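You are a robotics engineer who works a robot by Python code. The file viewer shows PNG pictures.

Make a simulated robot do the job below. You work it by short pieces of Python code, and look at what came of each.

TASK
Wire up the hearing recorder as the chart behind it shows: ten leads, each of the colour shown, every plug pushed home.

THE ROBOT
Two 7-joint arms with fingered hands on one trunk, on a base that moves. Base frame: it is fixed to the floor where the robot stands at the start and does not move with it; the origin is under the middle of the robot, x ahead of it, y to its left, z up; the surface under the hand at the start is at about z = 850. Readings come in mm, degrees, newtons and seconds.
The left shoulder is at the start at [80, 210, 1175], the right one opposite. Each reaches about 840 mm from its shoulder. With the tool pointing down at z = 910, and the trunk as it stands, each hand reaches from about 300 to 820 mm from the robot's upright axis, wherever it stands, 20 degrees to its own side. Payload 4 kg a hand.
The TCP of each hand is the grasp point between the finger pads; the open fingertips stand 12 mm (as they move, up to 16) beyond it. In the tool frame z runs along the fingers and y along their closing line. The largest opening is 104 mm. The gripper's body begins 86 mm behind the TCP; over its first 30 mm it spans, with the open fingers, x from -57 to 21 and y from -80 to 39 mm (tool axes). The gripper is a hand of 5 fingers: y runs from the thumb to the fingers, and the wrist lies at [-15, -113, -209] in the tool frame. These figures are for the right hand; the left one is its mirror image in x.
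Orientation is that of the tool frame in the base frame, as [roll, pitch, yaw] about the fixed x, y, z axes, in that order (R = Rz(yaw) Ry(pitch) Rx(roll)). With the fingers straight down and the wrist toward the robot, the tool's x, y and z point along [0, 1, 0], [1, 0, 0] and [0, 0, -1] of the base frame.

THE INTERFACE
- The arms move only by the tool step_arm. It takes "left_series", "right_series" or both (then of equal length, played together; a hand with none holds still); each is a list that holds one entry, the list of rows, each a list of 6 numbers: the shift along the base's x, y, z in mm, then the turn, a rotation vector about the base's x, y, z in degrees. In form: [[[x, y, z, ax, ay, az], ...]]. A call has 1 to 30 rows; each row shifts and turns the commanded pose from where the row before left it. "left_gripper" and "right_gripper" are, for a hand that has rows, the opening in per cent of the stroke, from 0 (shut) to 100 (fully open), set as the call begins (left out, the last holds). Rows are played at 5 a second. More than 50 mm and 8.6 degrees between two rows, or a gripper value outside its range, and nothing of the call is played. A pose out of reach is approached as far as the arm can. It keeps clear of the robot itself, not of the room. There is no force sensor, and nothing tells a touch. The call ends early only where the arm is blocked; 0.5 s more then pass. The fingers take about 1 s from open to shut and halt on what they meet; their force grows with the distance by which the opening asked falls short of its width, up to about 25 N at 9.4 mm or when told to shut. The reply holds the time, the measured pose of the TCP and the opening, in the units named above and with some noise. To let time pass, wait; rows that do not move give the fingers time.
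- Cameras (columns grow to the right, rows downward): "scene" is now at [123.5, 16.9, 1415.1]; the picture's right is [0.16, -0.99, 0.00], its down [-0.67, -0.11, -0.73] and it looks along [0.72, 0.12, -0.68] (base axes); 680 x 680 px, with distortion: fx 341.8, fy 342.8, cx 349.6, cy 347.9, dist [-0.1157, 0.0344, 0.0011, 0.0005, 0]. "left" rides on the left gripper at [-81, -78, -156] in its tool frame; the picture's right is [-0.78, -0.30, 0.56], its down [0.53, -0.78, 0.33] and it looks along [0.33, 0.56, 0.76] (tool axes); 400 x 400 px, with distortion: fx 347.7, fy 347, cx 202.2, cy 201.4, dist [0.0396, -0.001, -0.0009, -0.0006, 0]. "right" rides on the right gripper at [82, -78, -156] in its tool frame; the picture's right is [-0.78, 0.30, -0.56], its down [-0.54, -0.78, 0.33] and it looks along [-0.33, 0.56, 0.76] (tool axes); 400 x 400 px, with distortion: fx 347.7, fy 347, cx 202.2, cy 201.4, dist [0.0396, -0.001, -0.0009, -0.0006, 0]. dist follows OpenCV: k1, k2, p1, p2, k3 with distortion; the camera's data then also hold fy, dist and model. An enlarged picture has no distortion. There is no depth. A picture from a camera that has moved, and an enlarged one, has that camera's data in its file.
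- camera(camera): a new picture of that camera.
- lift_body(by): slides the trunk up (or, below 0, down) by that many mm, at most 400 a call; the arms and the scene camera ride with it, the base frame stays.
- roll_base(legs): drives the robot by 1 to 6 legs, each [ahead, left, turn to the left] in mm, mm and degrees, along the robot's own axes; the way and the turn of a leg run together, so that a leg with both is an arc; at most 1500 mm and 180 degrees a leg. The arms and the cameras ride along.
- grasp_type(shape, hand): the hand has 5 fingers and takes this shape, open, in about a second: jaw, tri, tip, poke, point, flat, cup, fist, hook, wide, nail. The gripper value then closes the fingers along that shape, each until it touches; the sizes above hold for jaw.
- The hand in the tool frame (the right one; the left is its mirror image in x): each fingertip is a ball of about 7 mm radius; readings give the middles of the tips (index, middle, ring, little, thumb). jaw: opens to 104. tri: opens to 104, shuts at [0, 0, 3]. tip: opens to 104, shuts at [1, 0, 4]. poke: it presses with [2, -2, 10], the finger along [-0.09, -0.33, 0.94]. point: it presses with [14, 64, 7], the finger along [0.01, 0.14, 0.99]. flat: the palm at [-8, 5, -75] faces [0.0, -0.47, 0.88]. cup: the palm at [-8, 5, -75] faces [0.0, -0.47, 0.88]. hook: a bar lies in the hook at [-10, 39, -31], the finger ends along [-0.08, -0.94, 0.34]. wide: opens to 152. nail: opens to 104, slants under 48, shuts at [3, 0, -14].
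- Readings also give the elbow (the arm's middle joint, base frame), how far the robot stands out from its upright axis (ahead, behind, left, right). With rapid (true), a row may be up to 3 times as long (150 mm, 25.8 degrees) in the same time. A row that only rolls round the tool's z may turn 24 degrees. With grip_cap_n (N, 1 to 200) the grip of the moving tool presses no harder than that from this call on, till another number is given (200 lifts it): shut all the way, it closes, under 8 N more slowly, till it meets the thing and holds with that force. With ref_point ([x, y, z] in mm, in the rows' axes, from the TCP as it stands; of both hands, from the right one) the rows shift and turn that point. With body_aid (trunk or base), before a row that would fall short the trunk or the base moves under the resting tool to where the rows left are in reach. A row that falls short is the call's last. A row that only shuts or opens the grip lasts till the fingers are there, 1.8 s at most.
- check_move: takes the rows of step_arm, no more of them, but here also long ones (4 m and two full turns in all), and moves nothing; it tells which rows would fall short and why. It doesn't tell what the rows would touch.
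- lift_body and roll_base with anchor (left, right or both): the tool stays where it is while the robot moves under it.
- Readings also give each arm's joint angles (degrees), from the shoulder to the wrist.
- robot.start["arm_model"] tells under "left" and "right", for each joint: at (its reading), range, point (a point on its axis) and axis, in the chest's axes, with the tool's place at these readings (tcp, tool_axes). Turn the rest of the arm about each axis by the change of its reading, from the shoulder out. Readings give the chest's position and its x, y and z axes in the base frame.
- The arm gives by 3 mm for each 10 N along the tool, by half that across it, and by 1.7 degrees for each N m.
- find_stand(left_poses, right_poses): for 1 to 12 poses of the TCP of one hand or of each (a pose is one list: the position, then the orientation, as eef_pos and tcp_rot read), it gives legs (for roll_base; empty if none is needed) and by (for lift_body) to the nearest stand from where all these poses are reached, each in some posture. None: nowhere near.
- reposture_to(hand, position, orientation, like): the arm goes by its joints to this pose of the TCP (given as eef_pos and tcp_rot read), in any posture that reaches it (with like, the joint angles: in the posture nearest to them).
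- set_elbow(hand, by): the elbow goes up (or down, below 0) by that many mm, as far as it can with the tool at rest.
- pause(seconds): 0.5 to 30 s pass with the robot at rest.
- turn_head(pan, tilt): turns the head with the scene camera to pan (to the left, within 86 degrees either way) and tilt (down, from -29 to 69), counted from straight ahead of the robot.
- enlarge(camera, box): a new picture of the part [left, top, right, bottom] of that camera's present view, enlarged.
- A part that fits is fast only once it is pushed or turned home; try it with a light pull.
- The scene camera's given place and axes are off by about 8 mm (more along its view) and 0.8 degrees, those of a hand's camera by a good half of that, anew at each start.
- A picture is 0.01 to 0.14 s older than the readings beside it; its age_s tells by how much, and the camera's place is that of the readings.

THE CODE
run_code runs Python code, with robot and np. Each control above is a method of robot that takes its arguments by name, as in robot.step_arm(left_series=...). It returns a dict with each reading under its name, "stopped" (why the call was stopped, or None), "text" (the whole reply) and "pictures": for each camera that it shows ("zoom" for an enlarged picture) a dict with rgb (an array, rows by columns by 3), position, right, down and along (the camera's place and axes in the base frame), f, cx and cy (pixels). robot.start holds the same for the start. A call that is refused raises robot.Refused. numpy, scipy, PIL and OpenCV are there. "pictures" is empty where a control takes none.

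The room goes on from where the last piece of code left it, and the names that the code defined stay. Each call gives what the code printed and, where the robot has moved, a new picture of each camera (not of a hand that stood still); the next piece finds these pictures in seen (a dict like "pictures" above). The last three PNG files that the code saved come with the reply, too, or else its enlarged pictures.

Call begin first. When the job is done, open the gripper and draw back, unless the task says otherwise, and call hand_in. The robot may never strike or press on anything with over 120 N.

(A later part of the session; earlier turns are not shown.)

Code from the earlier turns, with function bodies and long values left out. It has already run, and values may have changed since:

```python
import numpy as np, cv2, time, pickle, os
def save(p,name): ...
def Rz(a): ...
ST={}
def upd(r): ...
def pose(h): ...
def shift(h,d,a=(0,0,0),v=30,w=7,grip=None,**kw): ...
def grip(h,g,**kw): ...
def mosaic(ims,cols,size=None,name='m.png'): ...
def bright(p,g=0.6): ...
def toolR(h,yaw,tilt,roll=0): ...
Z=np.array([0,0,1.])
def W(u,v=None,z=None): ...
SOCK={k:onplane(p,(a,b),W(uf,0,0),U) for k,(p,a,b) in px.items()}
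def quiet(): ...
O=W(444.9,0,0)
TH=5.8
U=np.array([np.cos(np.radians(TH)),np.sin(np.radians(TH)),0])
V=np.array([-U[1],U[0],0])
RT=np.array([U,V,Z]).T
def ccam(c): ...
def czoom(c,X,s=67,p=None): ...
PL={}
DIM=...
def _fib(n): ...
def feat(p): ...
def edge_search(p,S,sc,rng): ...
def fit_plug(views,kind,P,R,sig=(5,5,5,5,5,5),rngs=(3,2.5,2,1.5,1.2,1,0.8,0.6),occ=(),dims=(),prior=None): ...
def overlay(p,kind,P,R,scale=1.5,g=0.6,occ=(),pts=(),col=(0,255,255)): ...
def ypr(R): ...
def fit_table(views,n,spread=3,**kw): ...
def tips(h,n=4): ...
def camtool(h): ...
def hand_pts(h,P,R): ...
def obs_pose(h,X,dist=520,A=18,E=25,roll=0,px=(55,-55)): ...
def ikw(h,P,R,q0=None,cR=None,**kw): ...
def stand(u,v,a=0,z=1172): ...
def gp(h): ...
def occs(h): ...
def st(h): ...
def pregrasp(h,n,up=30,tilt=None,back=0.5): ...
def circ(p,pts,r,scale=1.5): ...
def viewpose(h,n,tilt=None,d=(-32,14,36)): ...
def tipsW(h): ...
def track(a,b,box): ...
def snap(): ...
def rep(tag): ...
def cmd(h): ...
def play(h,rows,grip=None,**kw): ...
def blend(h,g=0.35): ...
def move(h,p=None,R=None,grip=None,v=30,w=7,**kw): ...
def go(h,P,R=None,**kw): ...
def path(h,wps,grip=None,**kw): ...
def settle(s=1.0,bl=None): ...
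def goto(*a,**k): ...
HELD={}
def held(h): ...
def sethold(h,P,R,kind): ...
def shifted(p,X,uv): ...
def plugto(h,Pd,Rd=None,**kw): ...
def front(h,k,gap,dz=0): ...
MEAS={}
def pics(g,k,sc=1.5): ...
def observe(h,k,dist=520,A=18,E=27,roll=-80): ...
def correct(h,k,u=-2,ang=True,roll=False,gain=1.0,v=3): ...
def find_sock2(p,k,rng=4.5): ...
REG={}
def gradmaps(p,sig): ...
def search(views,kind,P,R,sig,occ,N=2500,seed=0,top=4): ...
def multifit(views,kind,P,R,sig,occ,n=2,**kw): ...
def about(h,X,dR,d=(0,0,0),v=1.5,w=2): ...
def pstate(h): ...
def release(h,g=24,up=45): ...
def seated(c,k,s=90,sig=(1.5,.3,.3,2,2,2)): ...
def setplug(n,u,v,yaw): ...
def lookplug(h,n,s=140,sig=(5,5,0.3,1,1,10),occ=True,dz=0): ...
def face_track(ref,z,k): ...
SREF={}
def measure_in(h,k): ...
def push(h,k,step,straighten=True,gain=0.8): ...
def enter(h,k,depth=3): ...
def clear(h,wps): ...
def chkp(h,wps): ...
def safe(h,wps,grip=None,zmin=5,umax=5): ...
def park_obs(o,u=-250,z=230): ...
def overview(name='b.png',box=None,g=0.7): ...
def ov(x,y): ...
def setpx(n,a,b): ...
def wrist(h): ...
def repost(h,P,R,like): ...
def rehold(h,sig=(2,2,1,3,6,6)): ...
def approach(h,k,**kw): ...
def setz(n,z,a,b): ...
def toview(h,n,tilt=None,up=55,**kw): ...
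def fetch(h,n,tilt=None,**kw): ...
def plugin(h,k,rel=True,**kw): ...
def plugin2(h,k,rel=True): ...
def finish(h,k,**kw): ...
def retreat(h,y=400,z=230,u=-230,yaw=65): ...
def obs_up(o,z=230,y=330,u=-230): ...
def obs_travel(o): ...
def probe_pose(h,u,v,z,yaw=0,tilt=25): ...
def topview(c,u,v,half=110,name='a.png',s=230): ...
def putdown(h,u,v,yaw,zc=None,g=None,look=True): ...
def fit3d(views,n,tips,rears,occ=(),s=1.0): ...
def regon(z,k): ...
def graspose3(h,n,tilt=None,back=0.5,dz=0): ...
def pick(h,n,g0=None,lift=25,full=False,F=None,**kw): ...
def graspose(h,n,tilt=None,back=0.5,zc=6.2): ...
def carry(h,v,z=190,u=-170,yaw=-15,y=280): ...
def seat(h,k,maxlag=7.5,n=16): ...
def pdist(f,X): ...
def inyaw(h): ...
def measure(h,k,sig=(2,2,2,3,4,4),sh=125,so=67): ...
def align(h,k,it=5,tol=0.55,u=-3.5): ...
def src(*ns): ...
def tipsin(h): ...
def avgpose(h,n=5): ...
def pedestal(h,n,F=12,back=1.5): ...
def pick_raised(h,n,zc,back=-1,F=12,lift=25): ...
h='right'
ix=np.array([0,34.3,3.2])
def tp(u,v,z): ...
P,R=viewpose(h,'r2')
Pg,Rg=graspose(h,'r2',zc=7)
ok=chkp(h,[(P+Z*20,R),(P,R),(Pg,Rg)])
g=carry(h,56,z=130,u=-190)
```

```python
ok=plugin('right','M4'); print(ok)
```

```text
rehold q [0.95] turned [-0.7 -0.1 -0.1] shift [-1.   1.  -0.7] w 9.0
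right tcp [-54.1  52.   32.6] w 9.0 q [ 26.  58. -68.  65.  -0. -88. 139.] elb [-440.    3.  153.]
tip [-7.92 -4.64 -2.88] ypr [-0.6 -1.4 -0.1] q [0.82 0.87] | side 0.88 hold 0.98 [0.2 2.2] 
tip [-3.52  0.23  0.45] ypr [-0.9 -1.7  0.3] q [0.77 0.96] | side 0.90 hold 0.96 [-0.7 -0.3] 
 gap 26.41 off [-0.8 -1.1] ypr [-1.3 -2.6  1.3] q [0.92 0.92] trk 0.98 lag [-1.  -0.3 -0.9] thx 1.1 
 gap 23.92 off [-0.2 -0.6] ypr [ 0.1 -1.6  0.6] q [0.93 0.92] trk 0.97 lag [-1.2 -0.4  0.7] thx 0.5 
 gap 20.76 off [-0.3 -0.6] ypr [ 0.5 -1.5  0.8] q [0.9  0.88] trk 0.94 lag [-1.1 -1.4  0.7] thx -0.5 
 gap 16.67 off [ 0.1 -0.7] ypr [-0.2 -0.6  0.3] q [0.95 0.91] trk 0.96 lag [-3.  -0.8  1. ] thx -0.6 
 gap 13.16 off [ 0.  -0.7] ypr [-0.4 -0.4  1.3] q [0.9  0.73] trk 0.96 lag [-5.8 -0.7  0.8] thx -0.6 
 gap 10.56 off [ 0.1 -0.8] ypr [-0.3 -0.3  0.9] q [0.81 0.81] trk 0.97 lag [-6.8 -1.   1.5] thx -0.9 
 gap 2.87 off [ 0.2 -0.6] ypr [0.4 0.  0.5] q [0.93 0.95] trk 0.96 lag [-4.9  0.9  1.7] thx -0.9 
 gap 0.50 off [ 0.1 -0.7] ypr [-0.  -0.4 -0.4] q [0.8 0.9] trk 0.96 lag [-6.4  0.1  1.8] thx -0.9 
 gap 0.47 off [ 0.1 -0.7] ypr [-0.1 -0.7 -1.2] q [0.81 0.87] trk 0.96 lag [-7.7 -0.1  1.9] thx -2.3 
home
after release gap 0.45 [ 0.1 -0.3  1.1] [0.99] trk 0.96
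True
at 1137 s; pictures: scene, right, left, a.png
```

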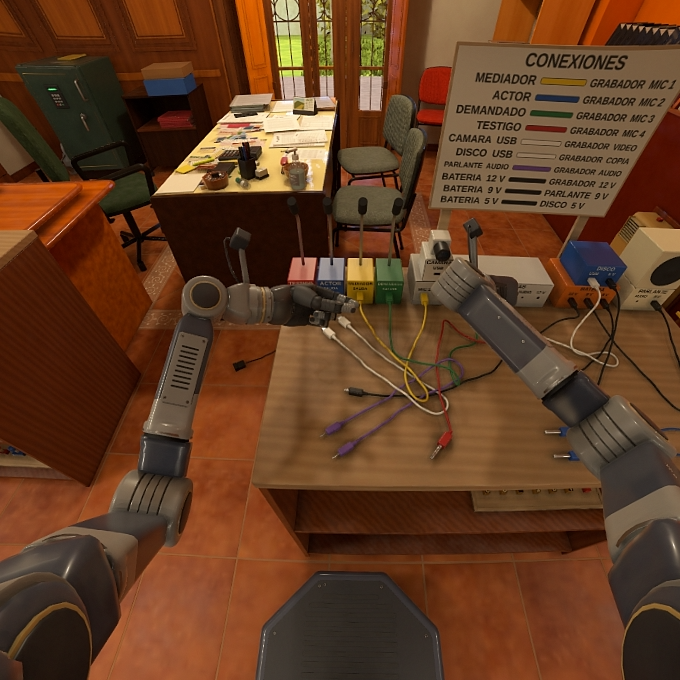

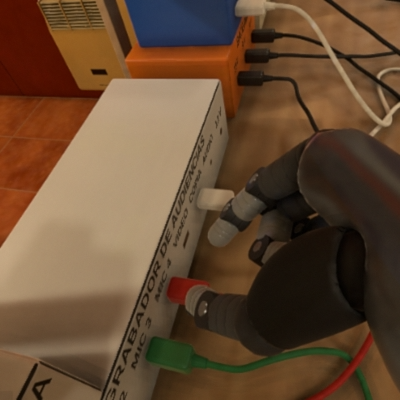

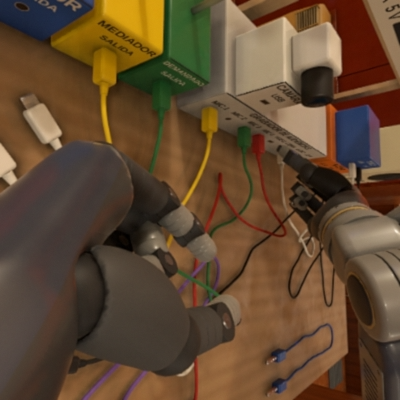

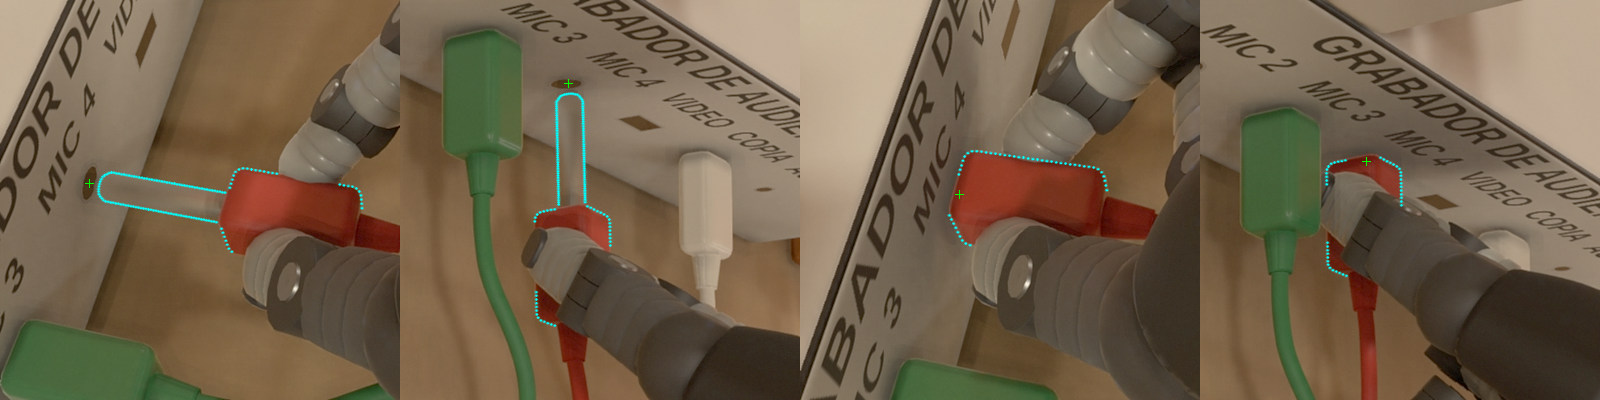

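```python
retreat('right'); obs_travel('left'); goto(-738,490); overview('b.png')
p=ccam('scene'); save(bright(p,0.7),'c.png')
setpx('kl2',(233,367),(207,362))
f=toview('right','kl2'); mosaic([f['im']],1,name='a.png')
```

```text
base [-738.71  485.66    0.  ]
kl2 [-254.  334.] 79
right tcp [-272.8  302.3   45.2] w 24.6 q [ 96.  29. -92. 117.  46. -60.  37.] elb [-693.  132.   61.]
kl2 C [-254.6  333.7    6.1] ypr [79.  -0.1  0.3] q [0.81] [135] moved [-1.   0.1  0. ]
at 1149 s; pictures: scene, right, left, b.png, c.png, a.png
```

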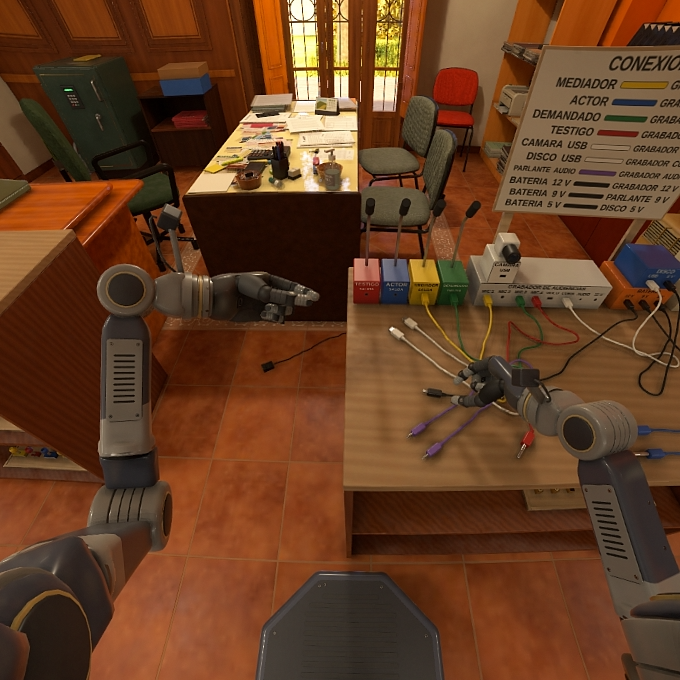

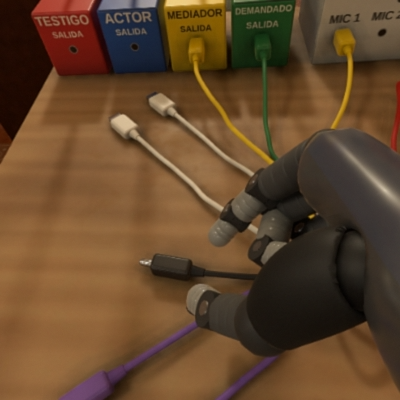

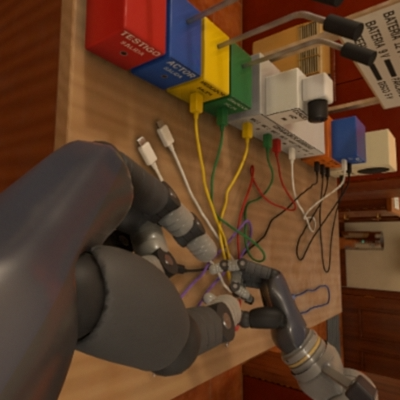

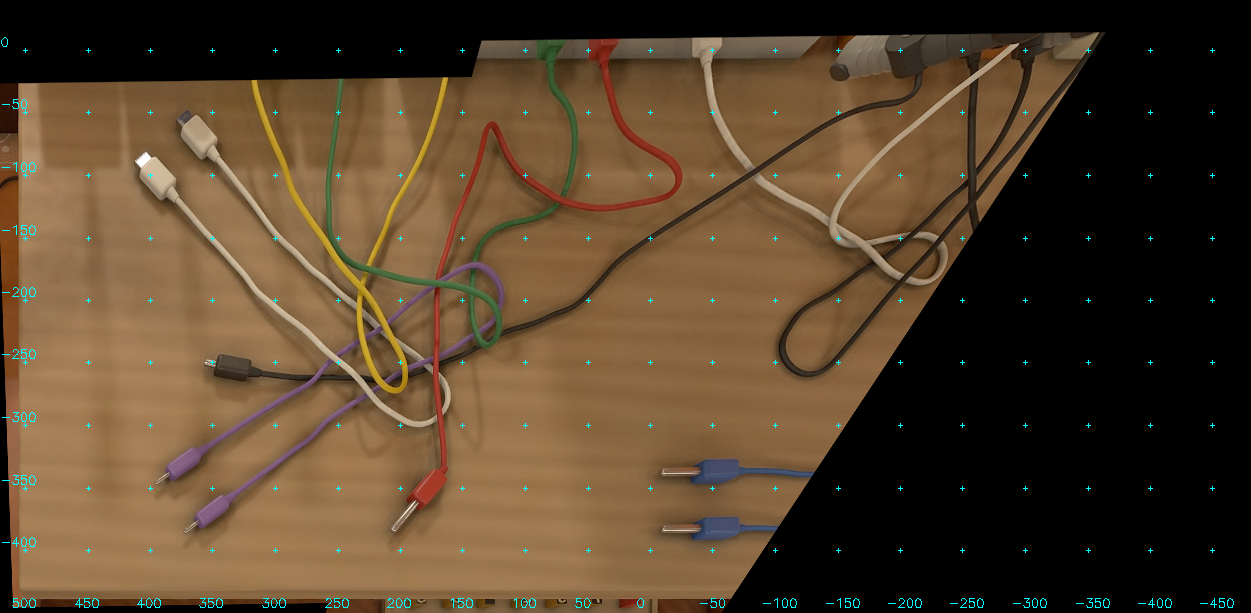

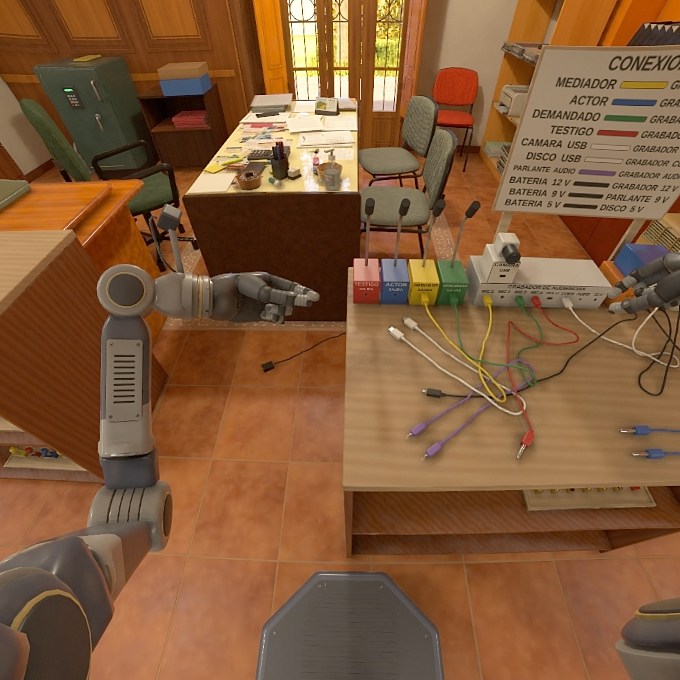

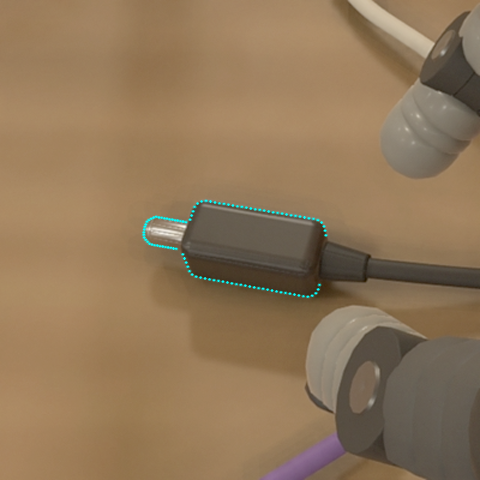

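```python
setpx('wl2',(159,178),(140,156))
ok=fetch('right','wl2',F=9); print(ok)
```

```text
wl2 [-102.  393.] 41
right tcp [-137.3  382.6   43.8] w 29.0 q [ 29.  38. -68.  96.  -9. -79. 110.] elb [-508.  178.   79.]
wl2 C [-100.9  395.4    4.7] ypr [42.  -0.1  0.1] q [0.83] [156] moved [ 1.5  2.6 -0. ]
picked: z lag 0.6 w 12.5 ypr [42.6 -0.6  0.7] q [0.93] tips in plug [[-11.6, -14.0, 2.5], [-10.3, 13.9, 1.7]] tool [1.2, 12.7, 3.7] [0.8, -15.3, 2.9]
True
at 1159 s; pictures: scene, right, a.png
```

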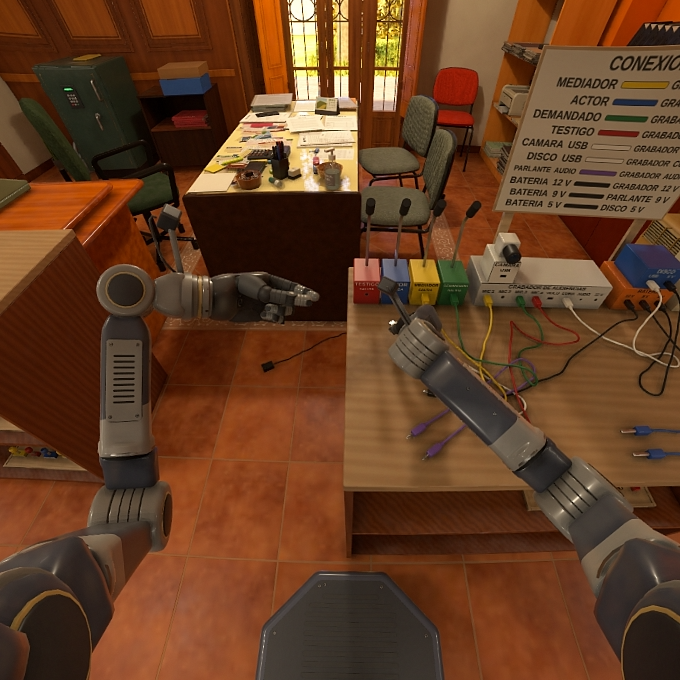

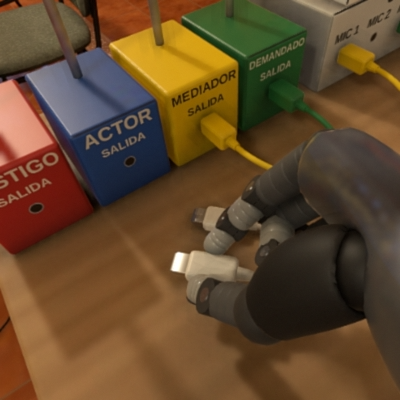

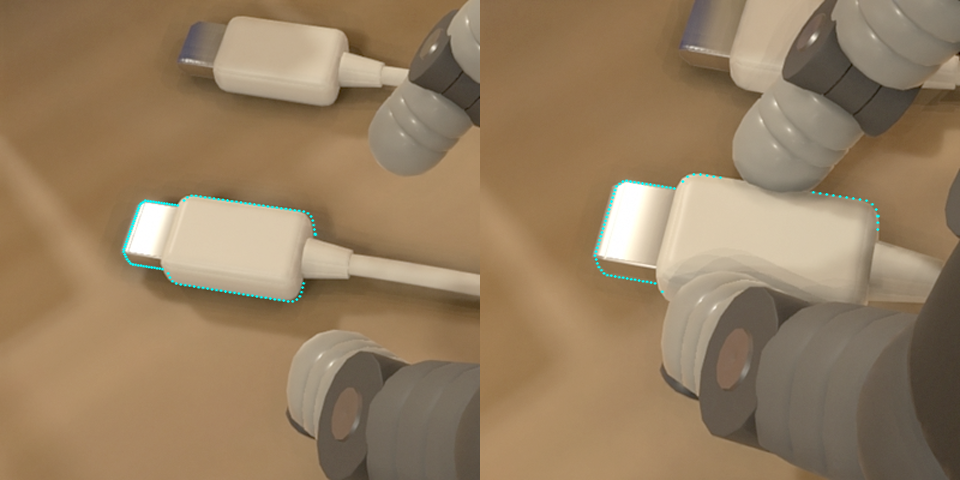

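```python
code='''
def pedestal2(h,n,F=12,low=1,dx=0,dyaw=0):
    kind=HELD[h]['kind']; nm=HELD[h]['name']; d=DIM[kind]; pl=PL[n]; Rd=Rz(pl['yaw']+dyaw); C=pl['P'].copy(); C[2]=O[2]+DIM[pl['kind']]['H']+d['H']/2
    tx=-tipsin(h)[:,0].mean(); Pf=C+Rd[:,0]*tx
    P,R=plugto(h,Pf,Rd); safe(h,[(P+Z*25,R,15,5)]); settle(0.6,h); g=rehold(h); t=tipsin(h); print(t.tolist()); tx=-t[:,0].mean(); Pf=C+Rd[:,0]*tx
    P,R=plugto(h,Pf,Rd); path(h,[(P+Z*4,R,6,4),(P,R,2,4)]); settle(0.6)
    Ph,Rh=held(h); z0=czoom(h,Ph-8*Rh[:,0],130); Pa,Ta=avgpose(h,4); e=Ta[:,2].mean()-C[2]; print('tip above mid',round(e,1))
    grip(h,0,grip_cap_n=low); settle(0.6); tot=0
    for i in range(5):
        s=min(max(e,0.8),2.0); shift(h,-Z*s+Rd[:,0]*dx*s/4,v=1.0); tot+=s; settle(0.7); Pa,Ta=avgpose(h,4); e=Ta[:,2].mean()-C[2]
        print('down',round(tot,1),'tips above mid',(Ta[:,2]-C[2]).round(1),'lag',round((Pa-cmd(h)[0])[2],1))
        if e<0.3 or tot>7: break
    z1=czoom(h,Ph-8*Rh[:,0],130)
    grip(h,0,grip_cap_n=F); settle(0.8); sethold(h,Pf,Rd,kind); HELD[h]['name']=nm
    shift(h,Z*25,v=6); settle(0.6,h); g=rehold(h,sig=(2,2,1.5,4,6,6)); print('tips',tipsin(h).tolist(),'ypr',ypr(g['R']).round(1))
    mosaic([bright(z0),bright(z1),g['im']],3,size=480,name='a.png'); return g
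'''
open('lib33.py','w').write(code); exec(code)
h='right'; P,R=cmd(h); safe(h,[(W(-180,385,70),toolR(h,TH+60,40),15,5)])
g=pedestal2(h,'kl2',dx=-2)
```

```text
rehold q [0.94] turned [ 0.9 -3.  -2.2] shift [2.4 0.2 0.6] w 12.8
[[-13.4, -14.7, 2.8], [-12.3, 13.4, 2.2]]
tip above mid 1.3
down 1.3 tips above mid [-0.2  0.5] lag -0.1
rehold q [0.9] turned [ 1.1 -0.1 -0.8] shift [-1.2 -2.6  0.1] w 10.3
tips [[-14.3, -13.3, -0.2], [-13.1, 14.2, -0.1]] ypr [78.2  0.1  1.2]
at 1171 s; pictures: scene, right, a.png
```

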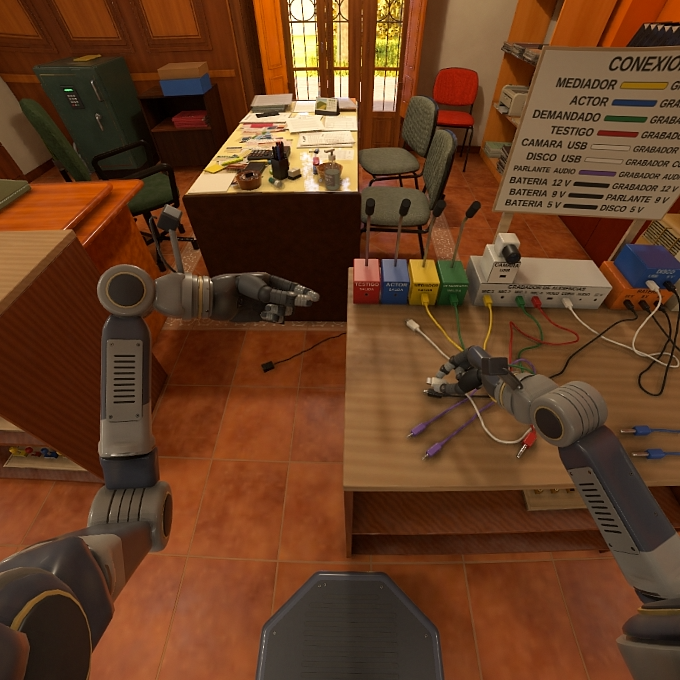

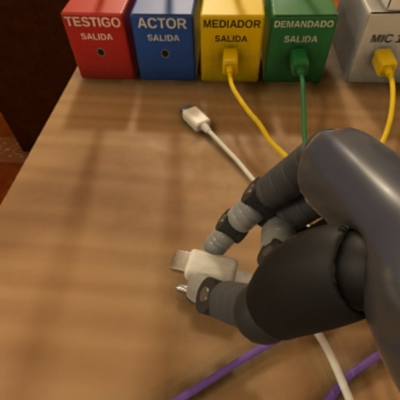

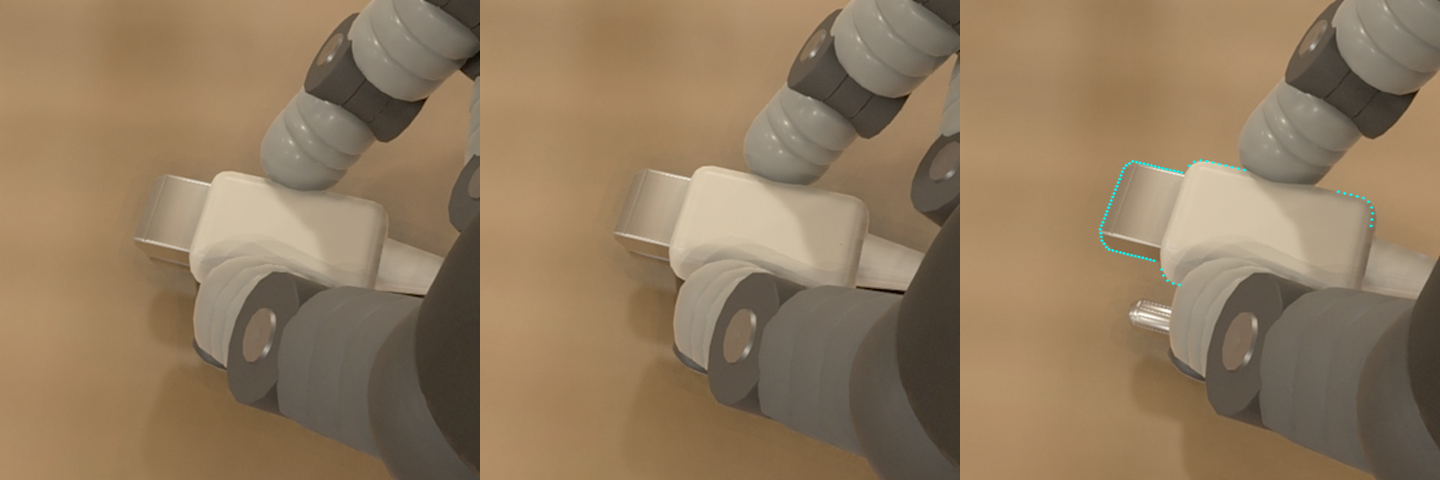

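```python
safe(h,[(W(-290,380,110),toolR(h,TH+60,40),15,5)]); settle(0.8,h); st(h)
topview('scene',-270,210,half=150,name='a.png'); z=czoom('left',W(-290,200,5),200); save(bright(z),'b.png')
```

```text
right tcp [-290.3  379.8  108.8] w 10.3 q [ 63.  30. -84. 132.  11. -83.  81.] elb [-609.  141.   59.]
at 1174 s; pictures: scene, right, a.png, b.png
```

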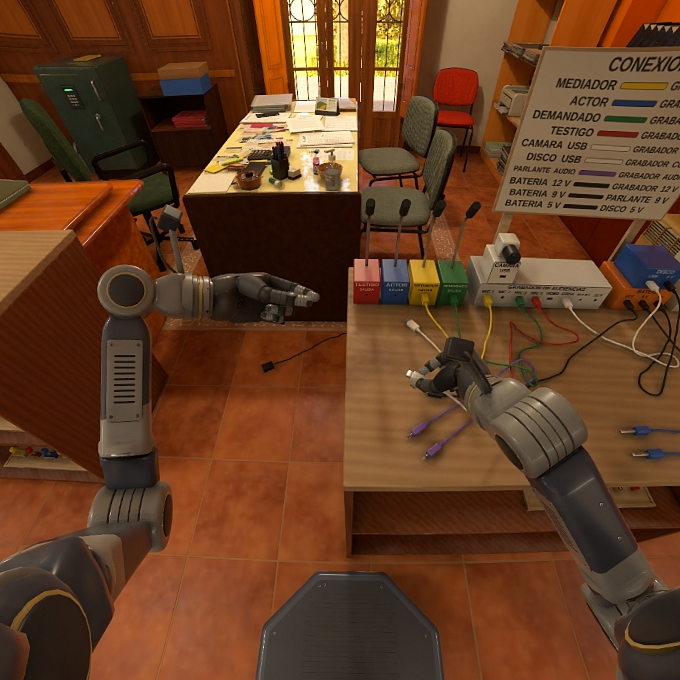

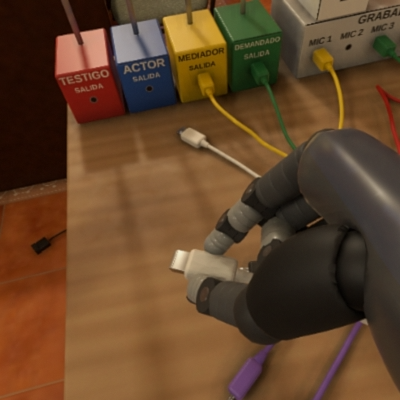

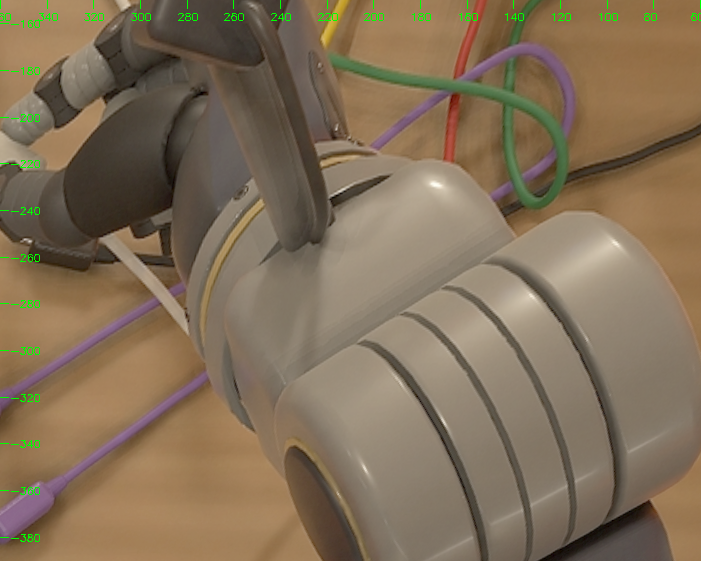

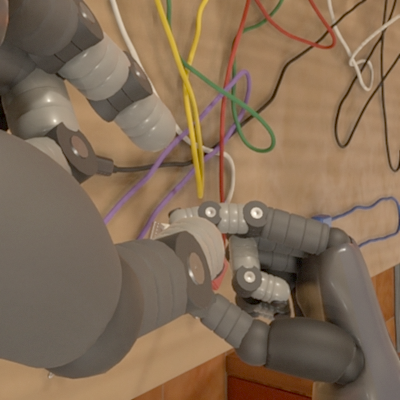

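```python
safe(h,[(W(-360,310,140),toolR(h,TH+80,40),15,5)]); goto(-738,296); st(h)
safe(h,[(W(-330,40,130),toolR(h,TH+80,40),15,5)]); settle(0.8,h); st(h)
overview('b.png'); topview('scene',-270,190,half=130,name='a.png')
```

```text
base [-735.58  298.79    0.  ]
right tcp [-359.5  118.4  138.3] w 10.3 q [ 98.  39. -78. 136.  63. -79.  46.] elb [-697.  -93.   86.]
right tcp [-329.8   40.4  130.4] w 10.3 q [ 97.  39. -67. 122.  73. -81.  30.] elb [-698.  -93.   85.]
at 1183 s; pictures: scene, right, left, b.png, a.png
```

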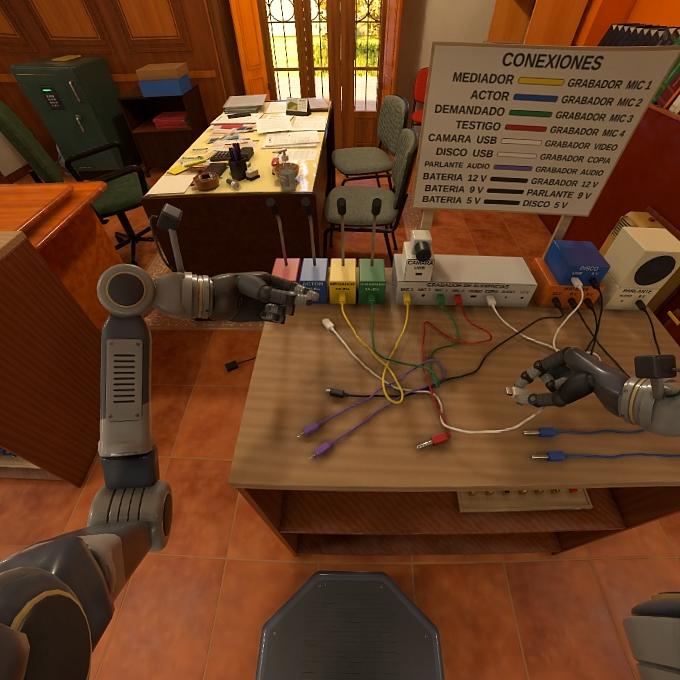

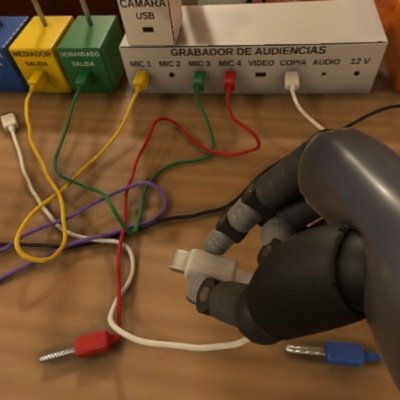

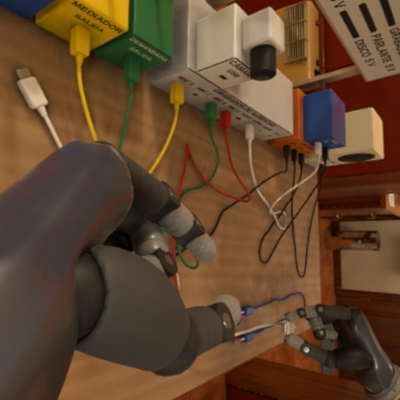

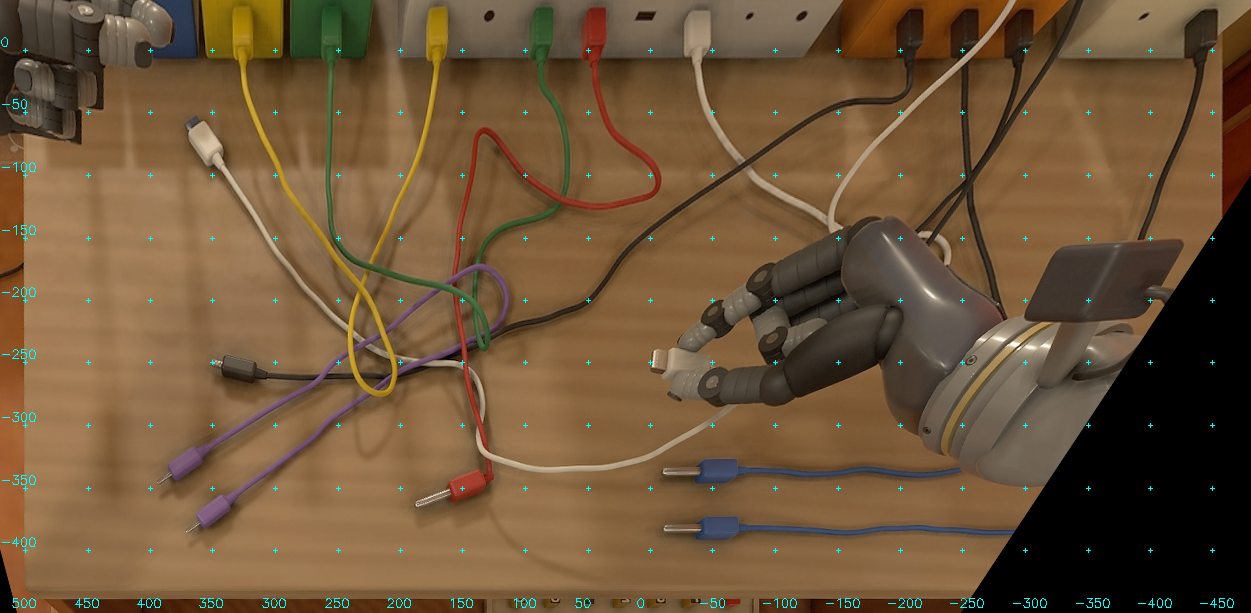

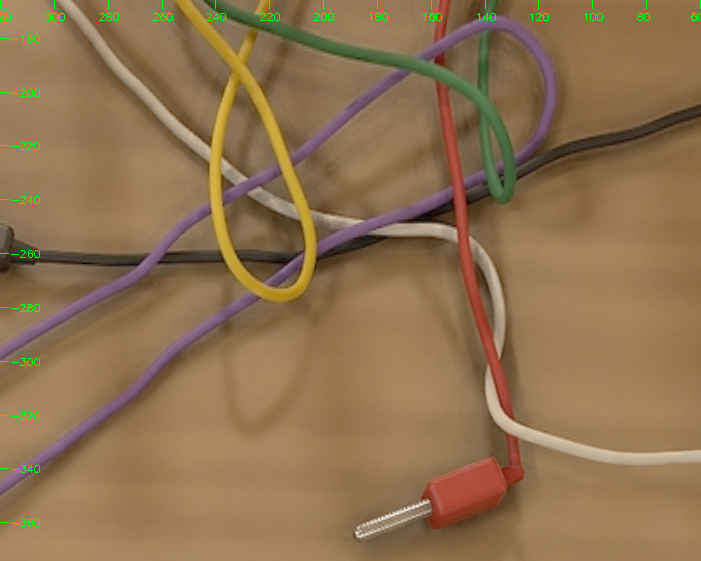

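```python
g=carry(h,16,z=120,u=-190); st(h); k='VID'
ok=approach(h,k); print(ok)
if ok: ok=align(h,k); print(ok); mosaic(pics(MEAS[h],k,1.5),2,name='a.png'); print(tipsin(h))
```

```text
rehold q [0.9] turned [ 1.  -1.3 -0.4] shift [-0.7  2.7 -0.4] w 10.3
right tcp [-189.2   18.3  120.4] w 10.3 q [ 51.  45. -67. 113.  -1. -98. 111.] elb [-543.  -84.  104.]
rehold q [0.9] turned [ 0.5 -0.6 -1.6] shift [-0.6 -1.2  0.2] w 10.9
right tcp [-28.5  13.9  33.5] w 10.9 q [ 19.  58. -60.  56.  -6. -85. 128.] elb [-427.   -9.  154.]
True
tip [-6.35 -3.78 -1.68] ypr [ 0.1 -2.6 -0.7] q [0.84 0.81] | side 0.97 hold 0.93 [-0.1  1.5] 
tip [-3.72  0.33  0.26] ypr [ 0.1 -0.3 -2.9] q [0.87 0.72] | side 0.95 hold 0.94 [-0.9  2.3] 
tip [-3.61  0.21  0.09] ypr [-0.3 -0.7 -0.9] q [0.88 0.77] | side 0.95 hold 0.94 [-1.6  1.6] 
True
[[-11.1 -13.2   1.6]
 [-11.1  13.1   3.5]]
at 1197 s; pictures: scene, right, left, a.png
```

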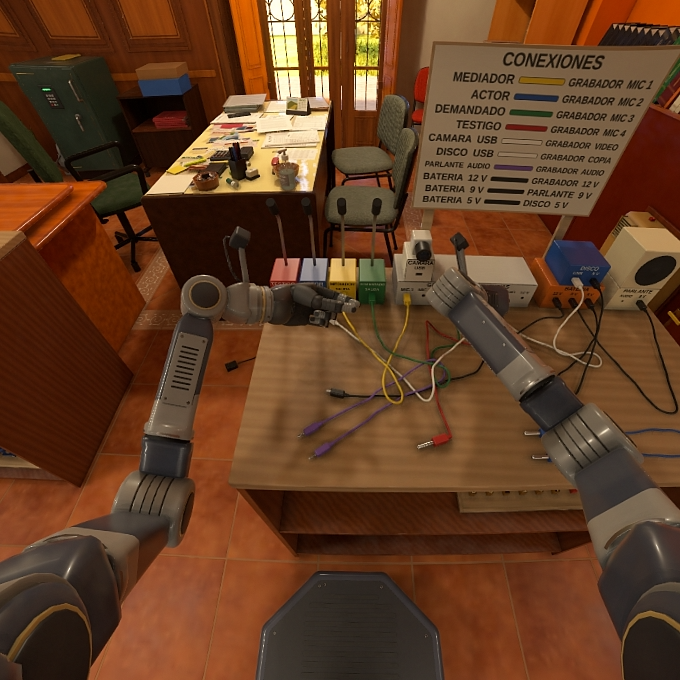

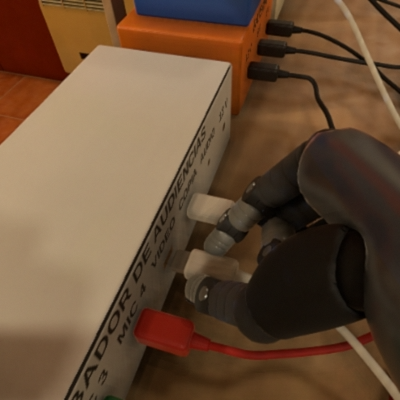

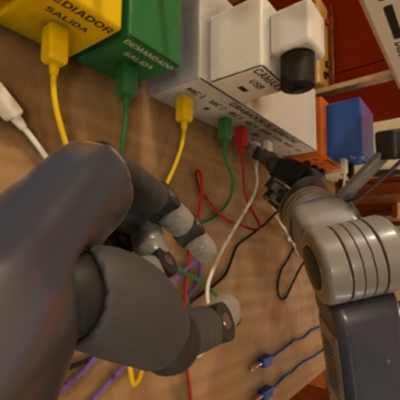

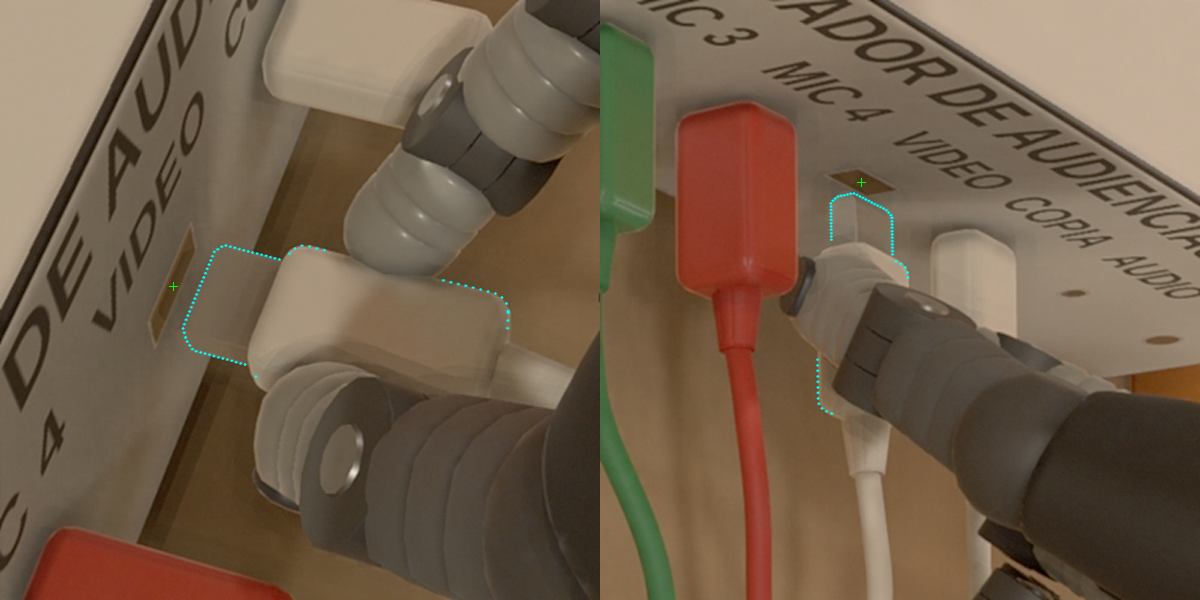

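```python
out=[]
for i in range(3):
    g=measure(h,k); Pa,Ta=avgpose(h,4); out.append((Ta+REG[h]-g['P'])@g['R'])
print(np.mean(out,0).round(1), np.std(out,0).round(1)); quiet()
```

```text
tip [-3.47  0.01 -0.34] ypr [-0.2 -0.7 -1.3] q [0.91 0.74] | side 0.95 hold 0.95 [-1.6  1.6] 
tip [-3.48 -0.02 -0.37] ypr [-0.3 -0.8 -1.3] q [0.9  0.74] | side 0.95 hold 0.94 [-1.6  1.6] 
tip [-3.47  0.01 -0.33] ypr [-0.2 -0.7 -1.4] q [0.91 0.69] | side 0.95 hold 0.95 [-1.6  1.6] 
[[-11.2 -13.    2. ]
 [-11.3  13.3   4. ]] [[0. 0. 0.]
 [0. 0. 0.]]
at 1197 s; pictures: q.png
```

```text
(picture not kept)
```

```python
code='''
def avgpose(h,n=5):
    Ps=[];Ts=[]
    for i in range(n):
        upd(robot.pause(seconds=0.5)); Ps.append(pose(h)[0]); Ts.append(tipsW(h)[[0,4]])
    return np.mean(Ps,0),np.mean(Ts,0)
'''
open('lib34.py','w').write(code); exec(code)
out=[]
for i in range(4):
    settle(0.5); g=measure(h,k); out.append((tipsW(h)[[0,4]]+REG[h]-g['P'])@g['R']); print(ST[h+'_fingertips'][0],ST[h+'_fingertips'][4])
print(np.mean(out,0).round(1), np.std(out,0).round(1))
a=SREF['DU']; b=SREF['VID']; mosaic([bright(a),bright(b)],2,size=700,name='a.png')
```

```text
tip [-3.59  0.19  0.11] ypr [-0.3 -0.8 -1.2] q [0.91 0.71] | side 0.95 hold 0.94 [-1.6  1.6] 
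[0.3, 11.5, 5.0] [2.3, -14.7, 3.2]
tip [-3.57  0.2   0.1 ] ypr [-0.3 -0.8 -1.2] q [0.9  0.69] | side 0.95 hold 0.94 [-1.6  1.6] 
[0.3, 11.5, 5.0] [2.3, -14.7, 3.2]
tip [-3.74  0.26 -0.94] ypr [ 1.2 -1.4 -2.3] q [0.91 0.66] | side 0.95 hold 0.90 [-1.6  1.7] 
[0.3, 11.5, 5.0] [1.3, -15.5, 3.6]
tip [-3.75  0.25 -0.99] ypr [ 1.1 -1.7 -2.7] q [0.89 0.67] | side 0.95 hold 0.89 [-1.6  1.7] 
[0.3, 11.5, 5.0] [1.3, -15.5, 3.6]
[[-11.2 -13.    1.9]
 [-11.2  13.6   3.7]] [[0.1 0.2 0.3]
 [0.  0.5 0.1]]
at 1200 s; pictures: scene, a.png
```

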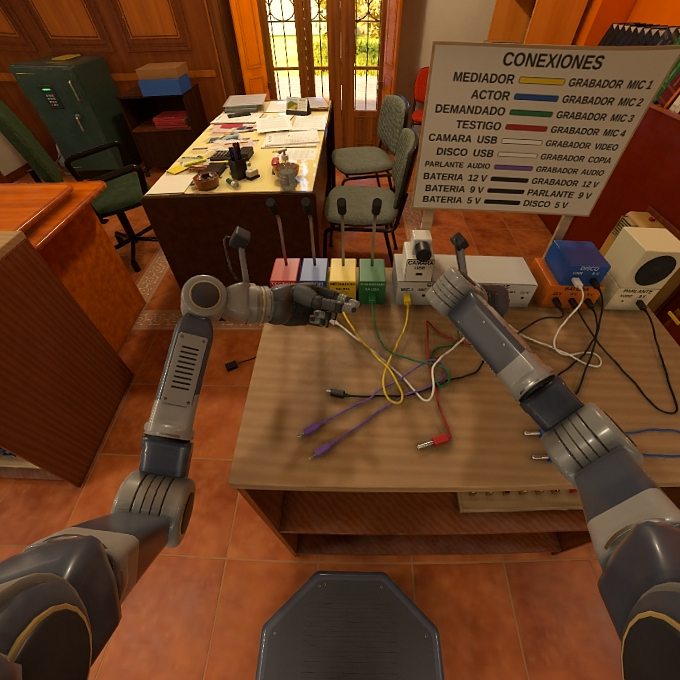

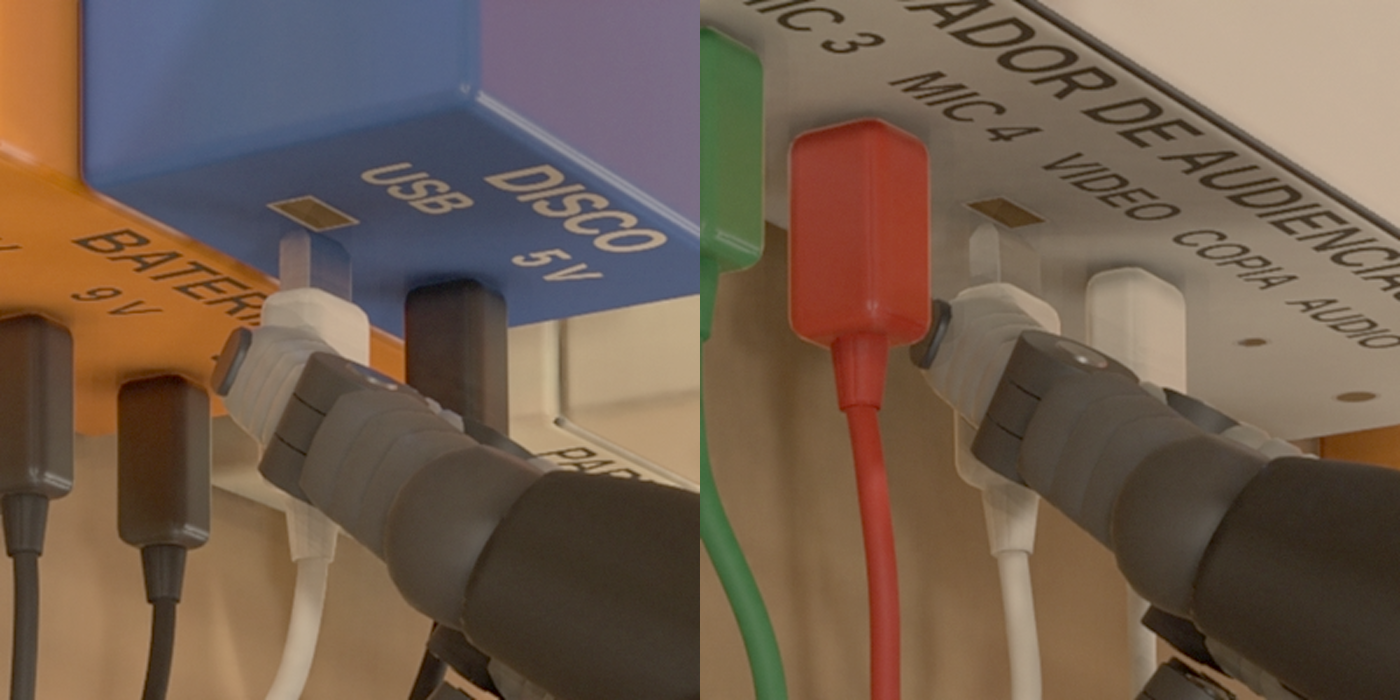

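```python
g=measure(h,k); P,R=cmd(h)
d=(SOCK['M4']+Z*11.9-U*2.5)-(SOCK[k]+RT@g['tip']); print((d@RT).round(1))
path(h,[(P-U*4+Z*(d[2]+5),None,5,4),(P-U*4+V*(d@V)+Z*(d[2]+5),None,8,4),(P+d+Z*3,None,3,4),(P+d,None,1.5,4)]); settle(0.6)
X=SOCK['M4']+Z*11-U*20; za=czoom('left',X,45)
grip(h,0,grip_cap_n=1); settle(0.6); zb=czoom('left',X,45)
shift(h,-Z*2.6,v=1.0); settle(0.7); zc_=czoom('left',X,45)
mosaic([bright(za),bright(zb),bright(zc_)],3,size=520,name='a.png')
```

```text
tip [-3.75  0.25 -0.99] ypr [ 1.1 -1.7 -2.8] q [0.89 0.64] | side 0.95 hold 0.89 [-1.6  1.7] 
[ 1.2 39.7 12.9]
at 1206 s; pictures: scene, right, a.png
```

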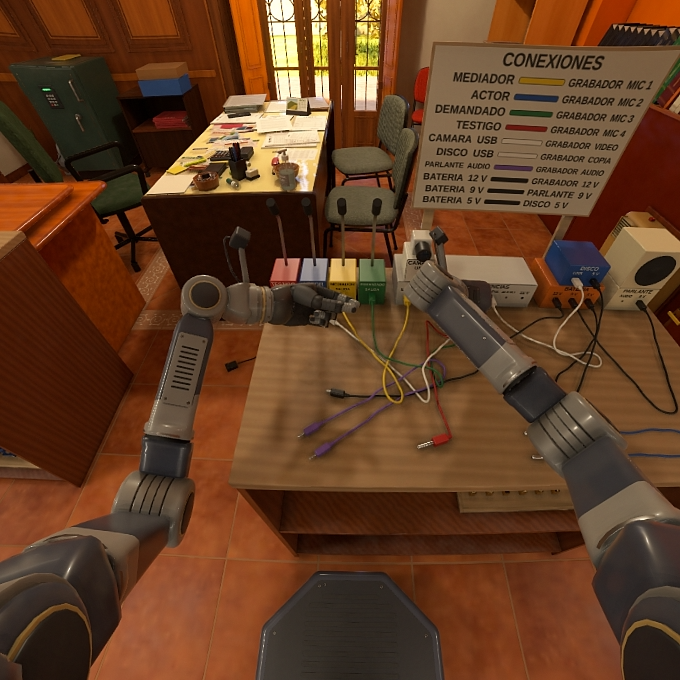

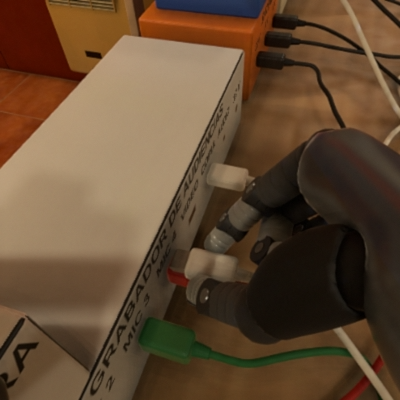

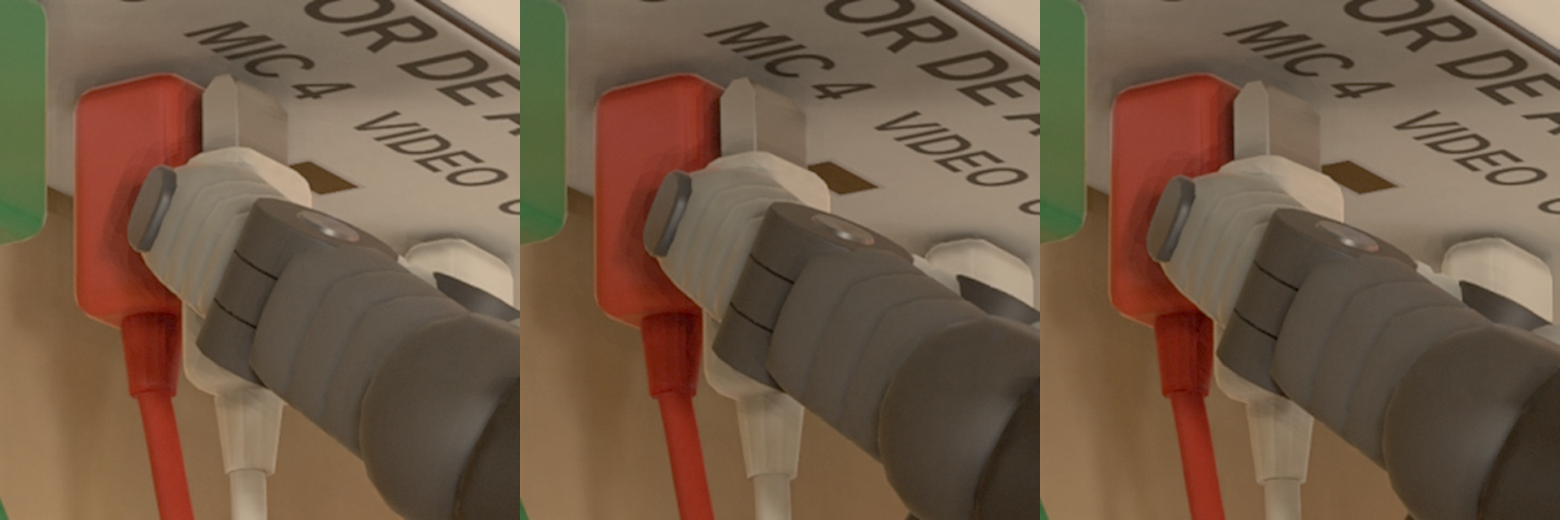

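```python
grip(h,0,grip_cap_n=12); settle(0.7)
P2,_=cmd(h)
path(h,[(P2+Z*6-U*1,None,2,4),(P2+Z*7-U*6,None,4,4),(P-U*4+Z*(d[2]+4),None,8,4),(P-U*3-Z*1.5,None,4,4)]); settle(0.8,h)
ok=align(h,k); print(ok, tipsin(h)); ims=pics(MEAS[h],k,1.0)
if ok:
    g=enter(h,k); ok=g['ok'] and g['gap']<DIM['usb']['Lp']-1.0 and np.hypot(*g['off'])<1.6; ims+=pics(MEAS[h],k,1.0)
mosaic(ims,len(ims),name='a.png'); print(ok)
```

```text
tip [-6.86 -0.8  -1.39] ypr [ 0.9 -1.4 -0.7] q [0.86 0.72] | side 0.97 hold 0.96 [-0.5  0.3] 
tip [-3.64  0.7   0.81] ypr [ 0.  -1.4 -1.4] q [0.87 0.74] | side 0.94 hold 0.94 [-0.4  1.6] 
True [[-10.4 -15.    1.4]
 [-10.9  12.    2.1]]
 gap 6.58 off [-0.1  0.2] ypr [ 0.9 -2.  -0.1] q [0.82 0.92] trk 0.98 lag [0.1 0.7 0.1] thx 1.6 
True
at 1216 s; pictures: scene, right, a.png
```

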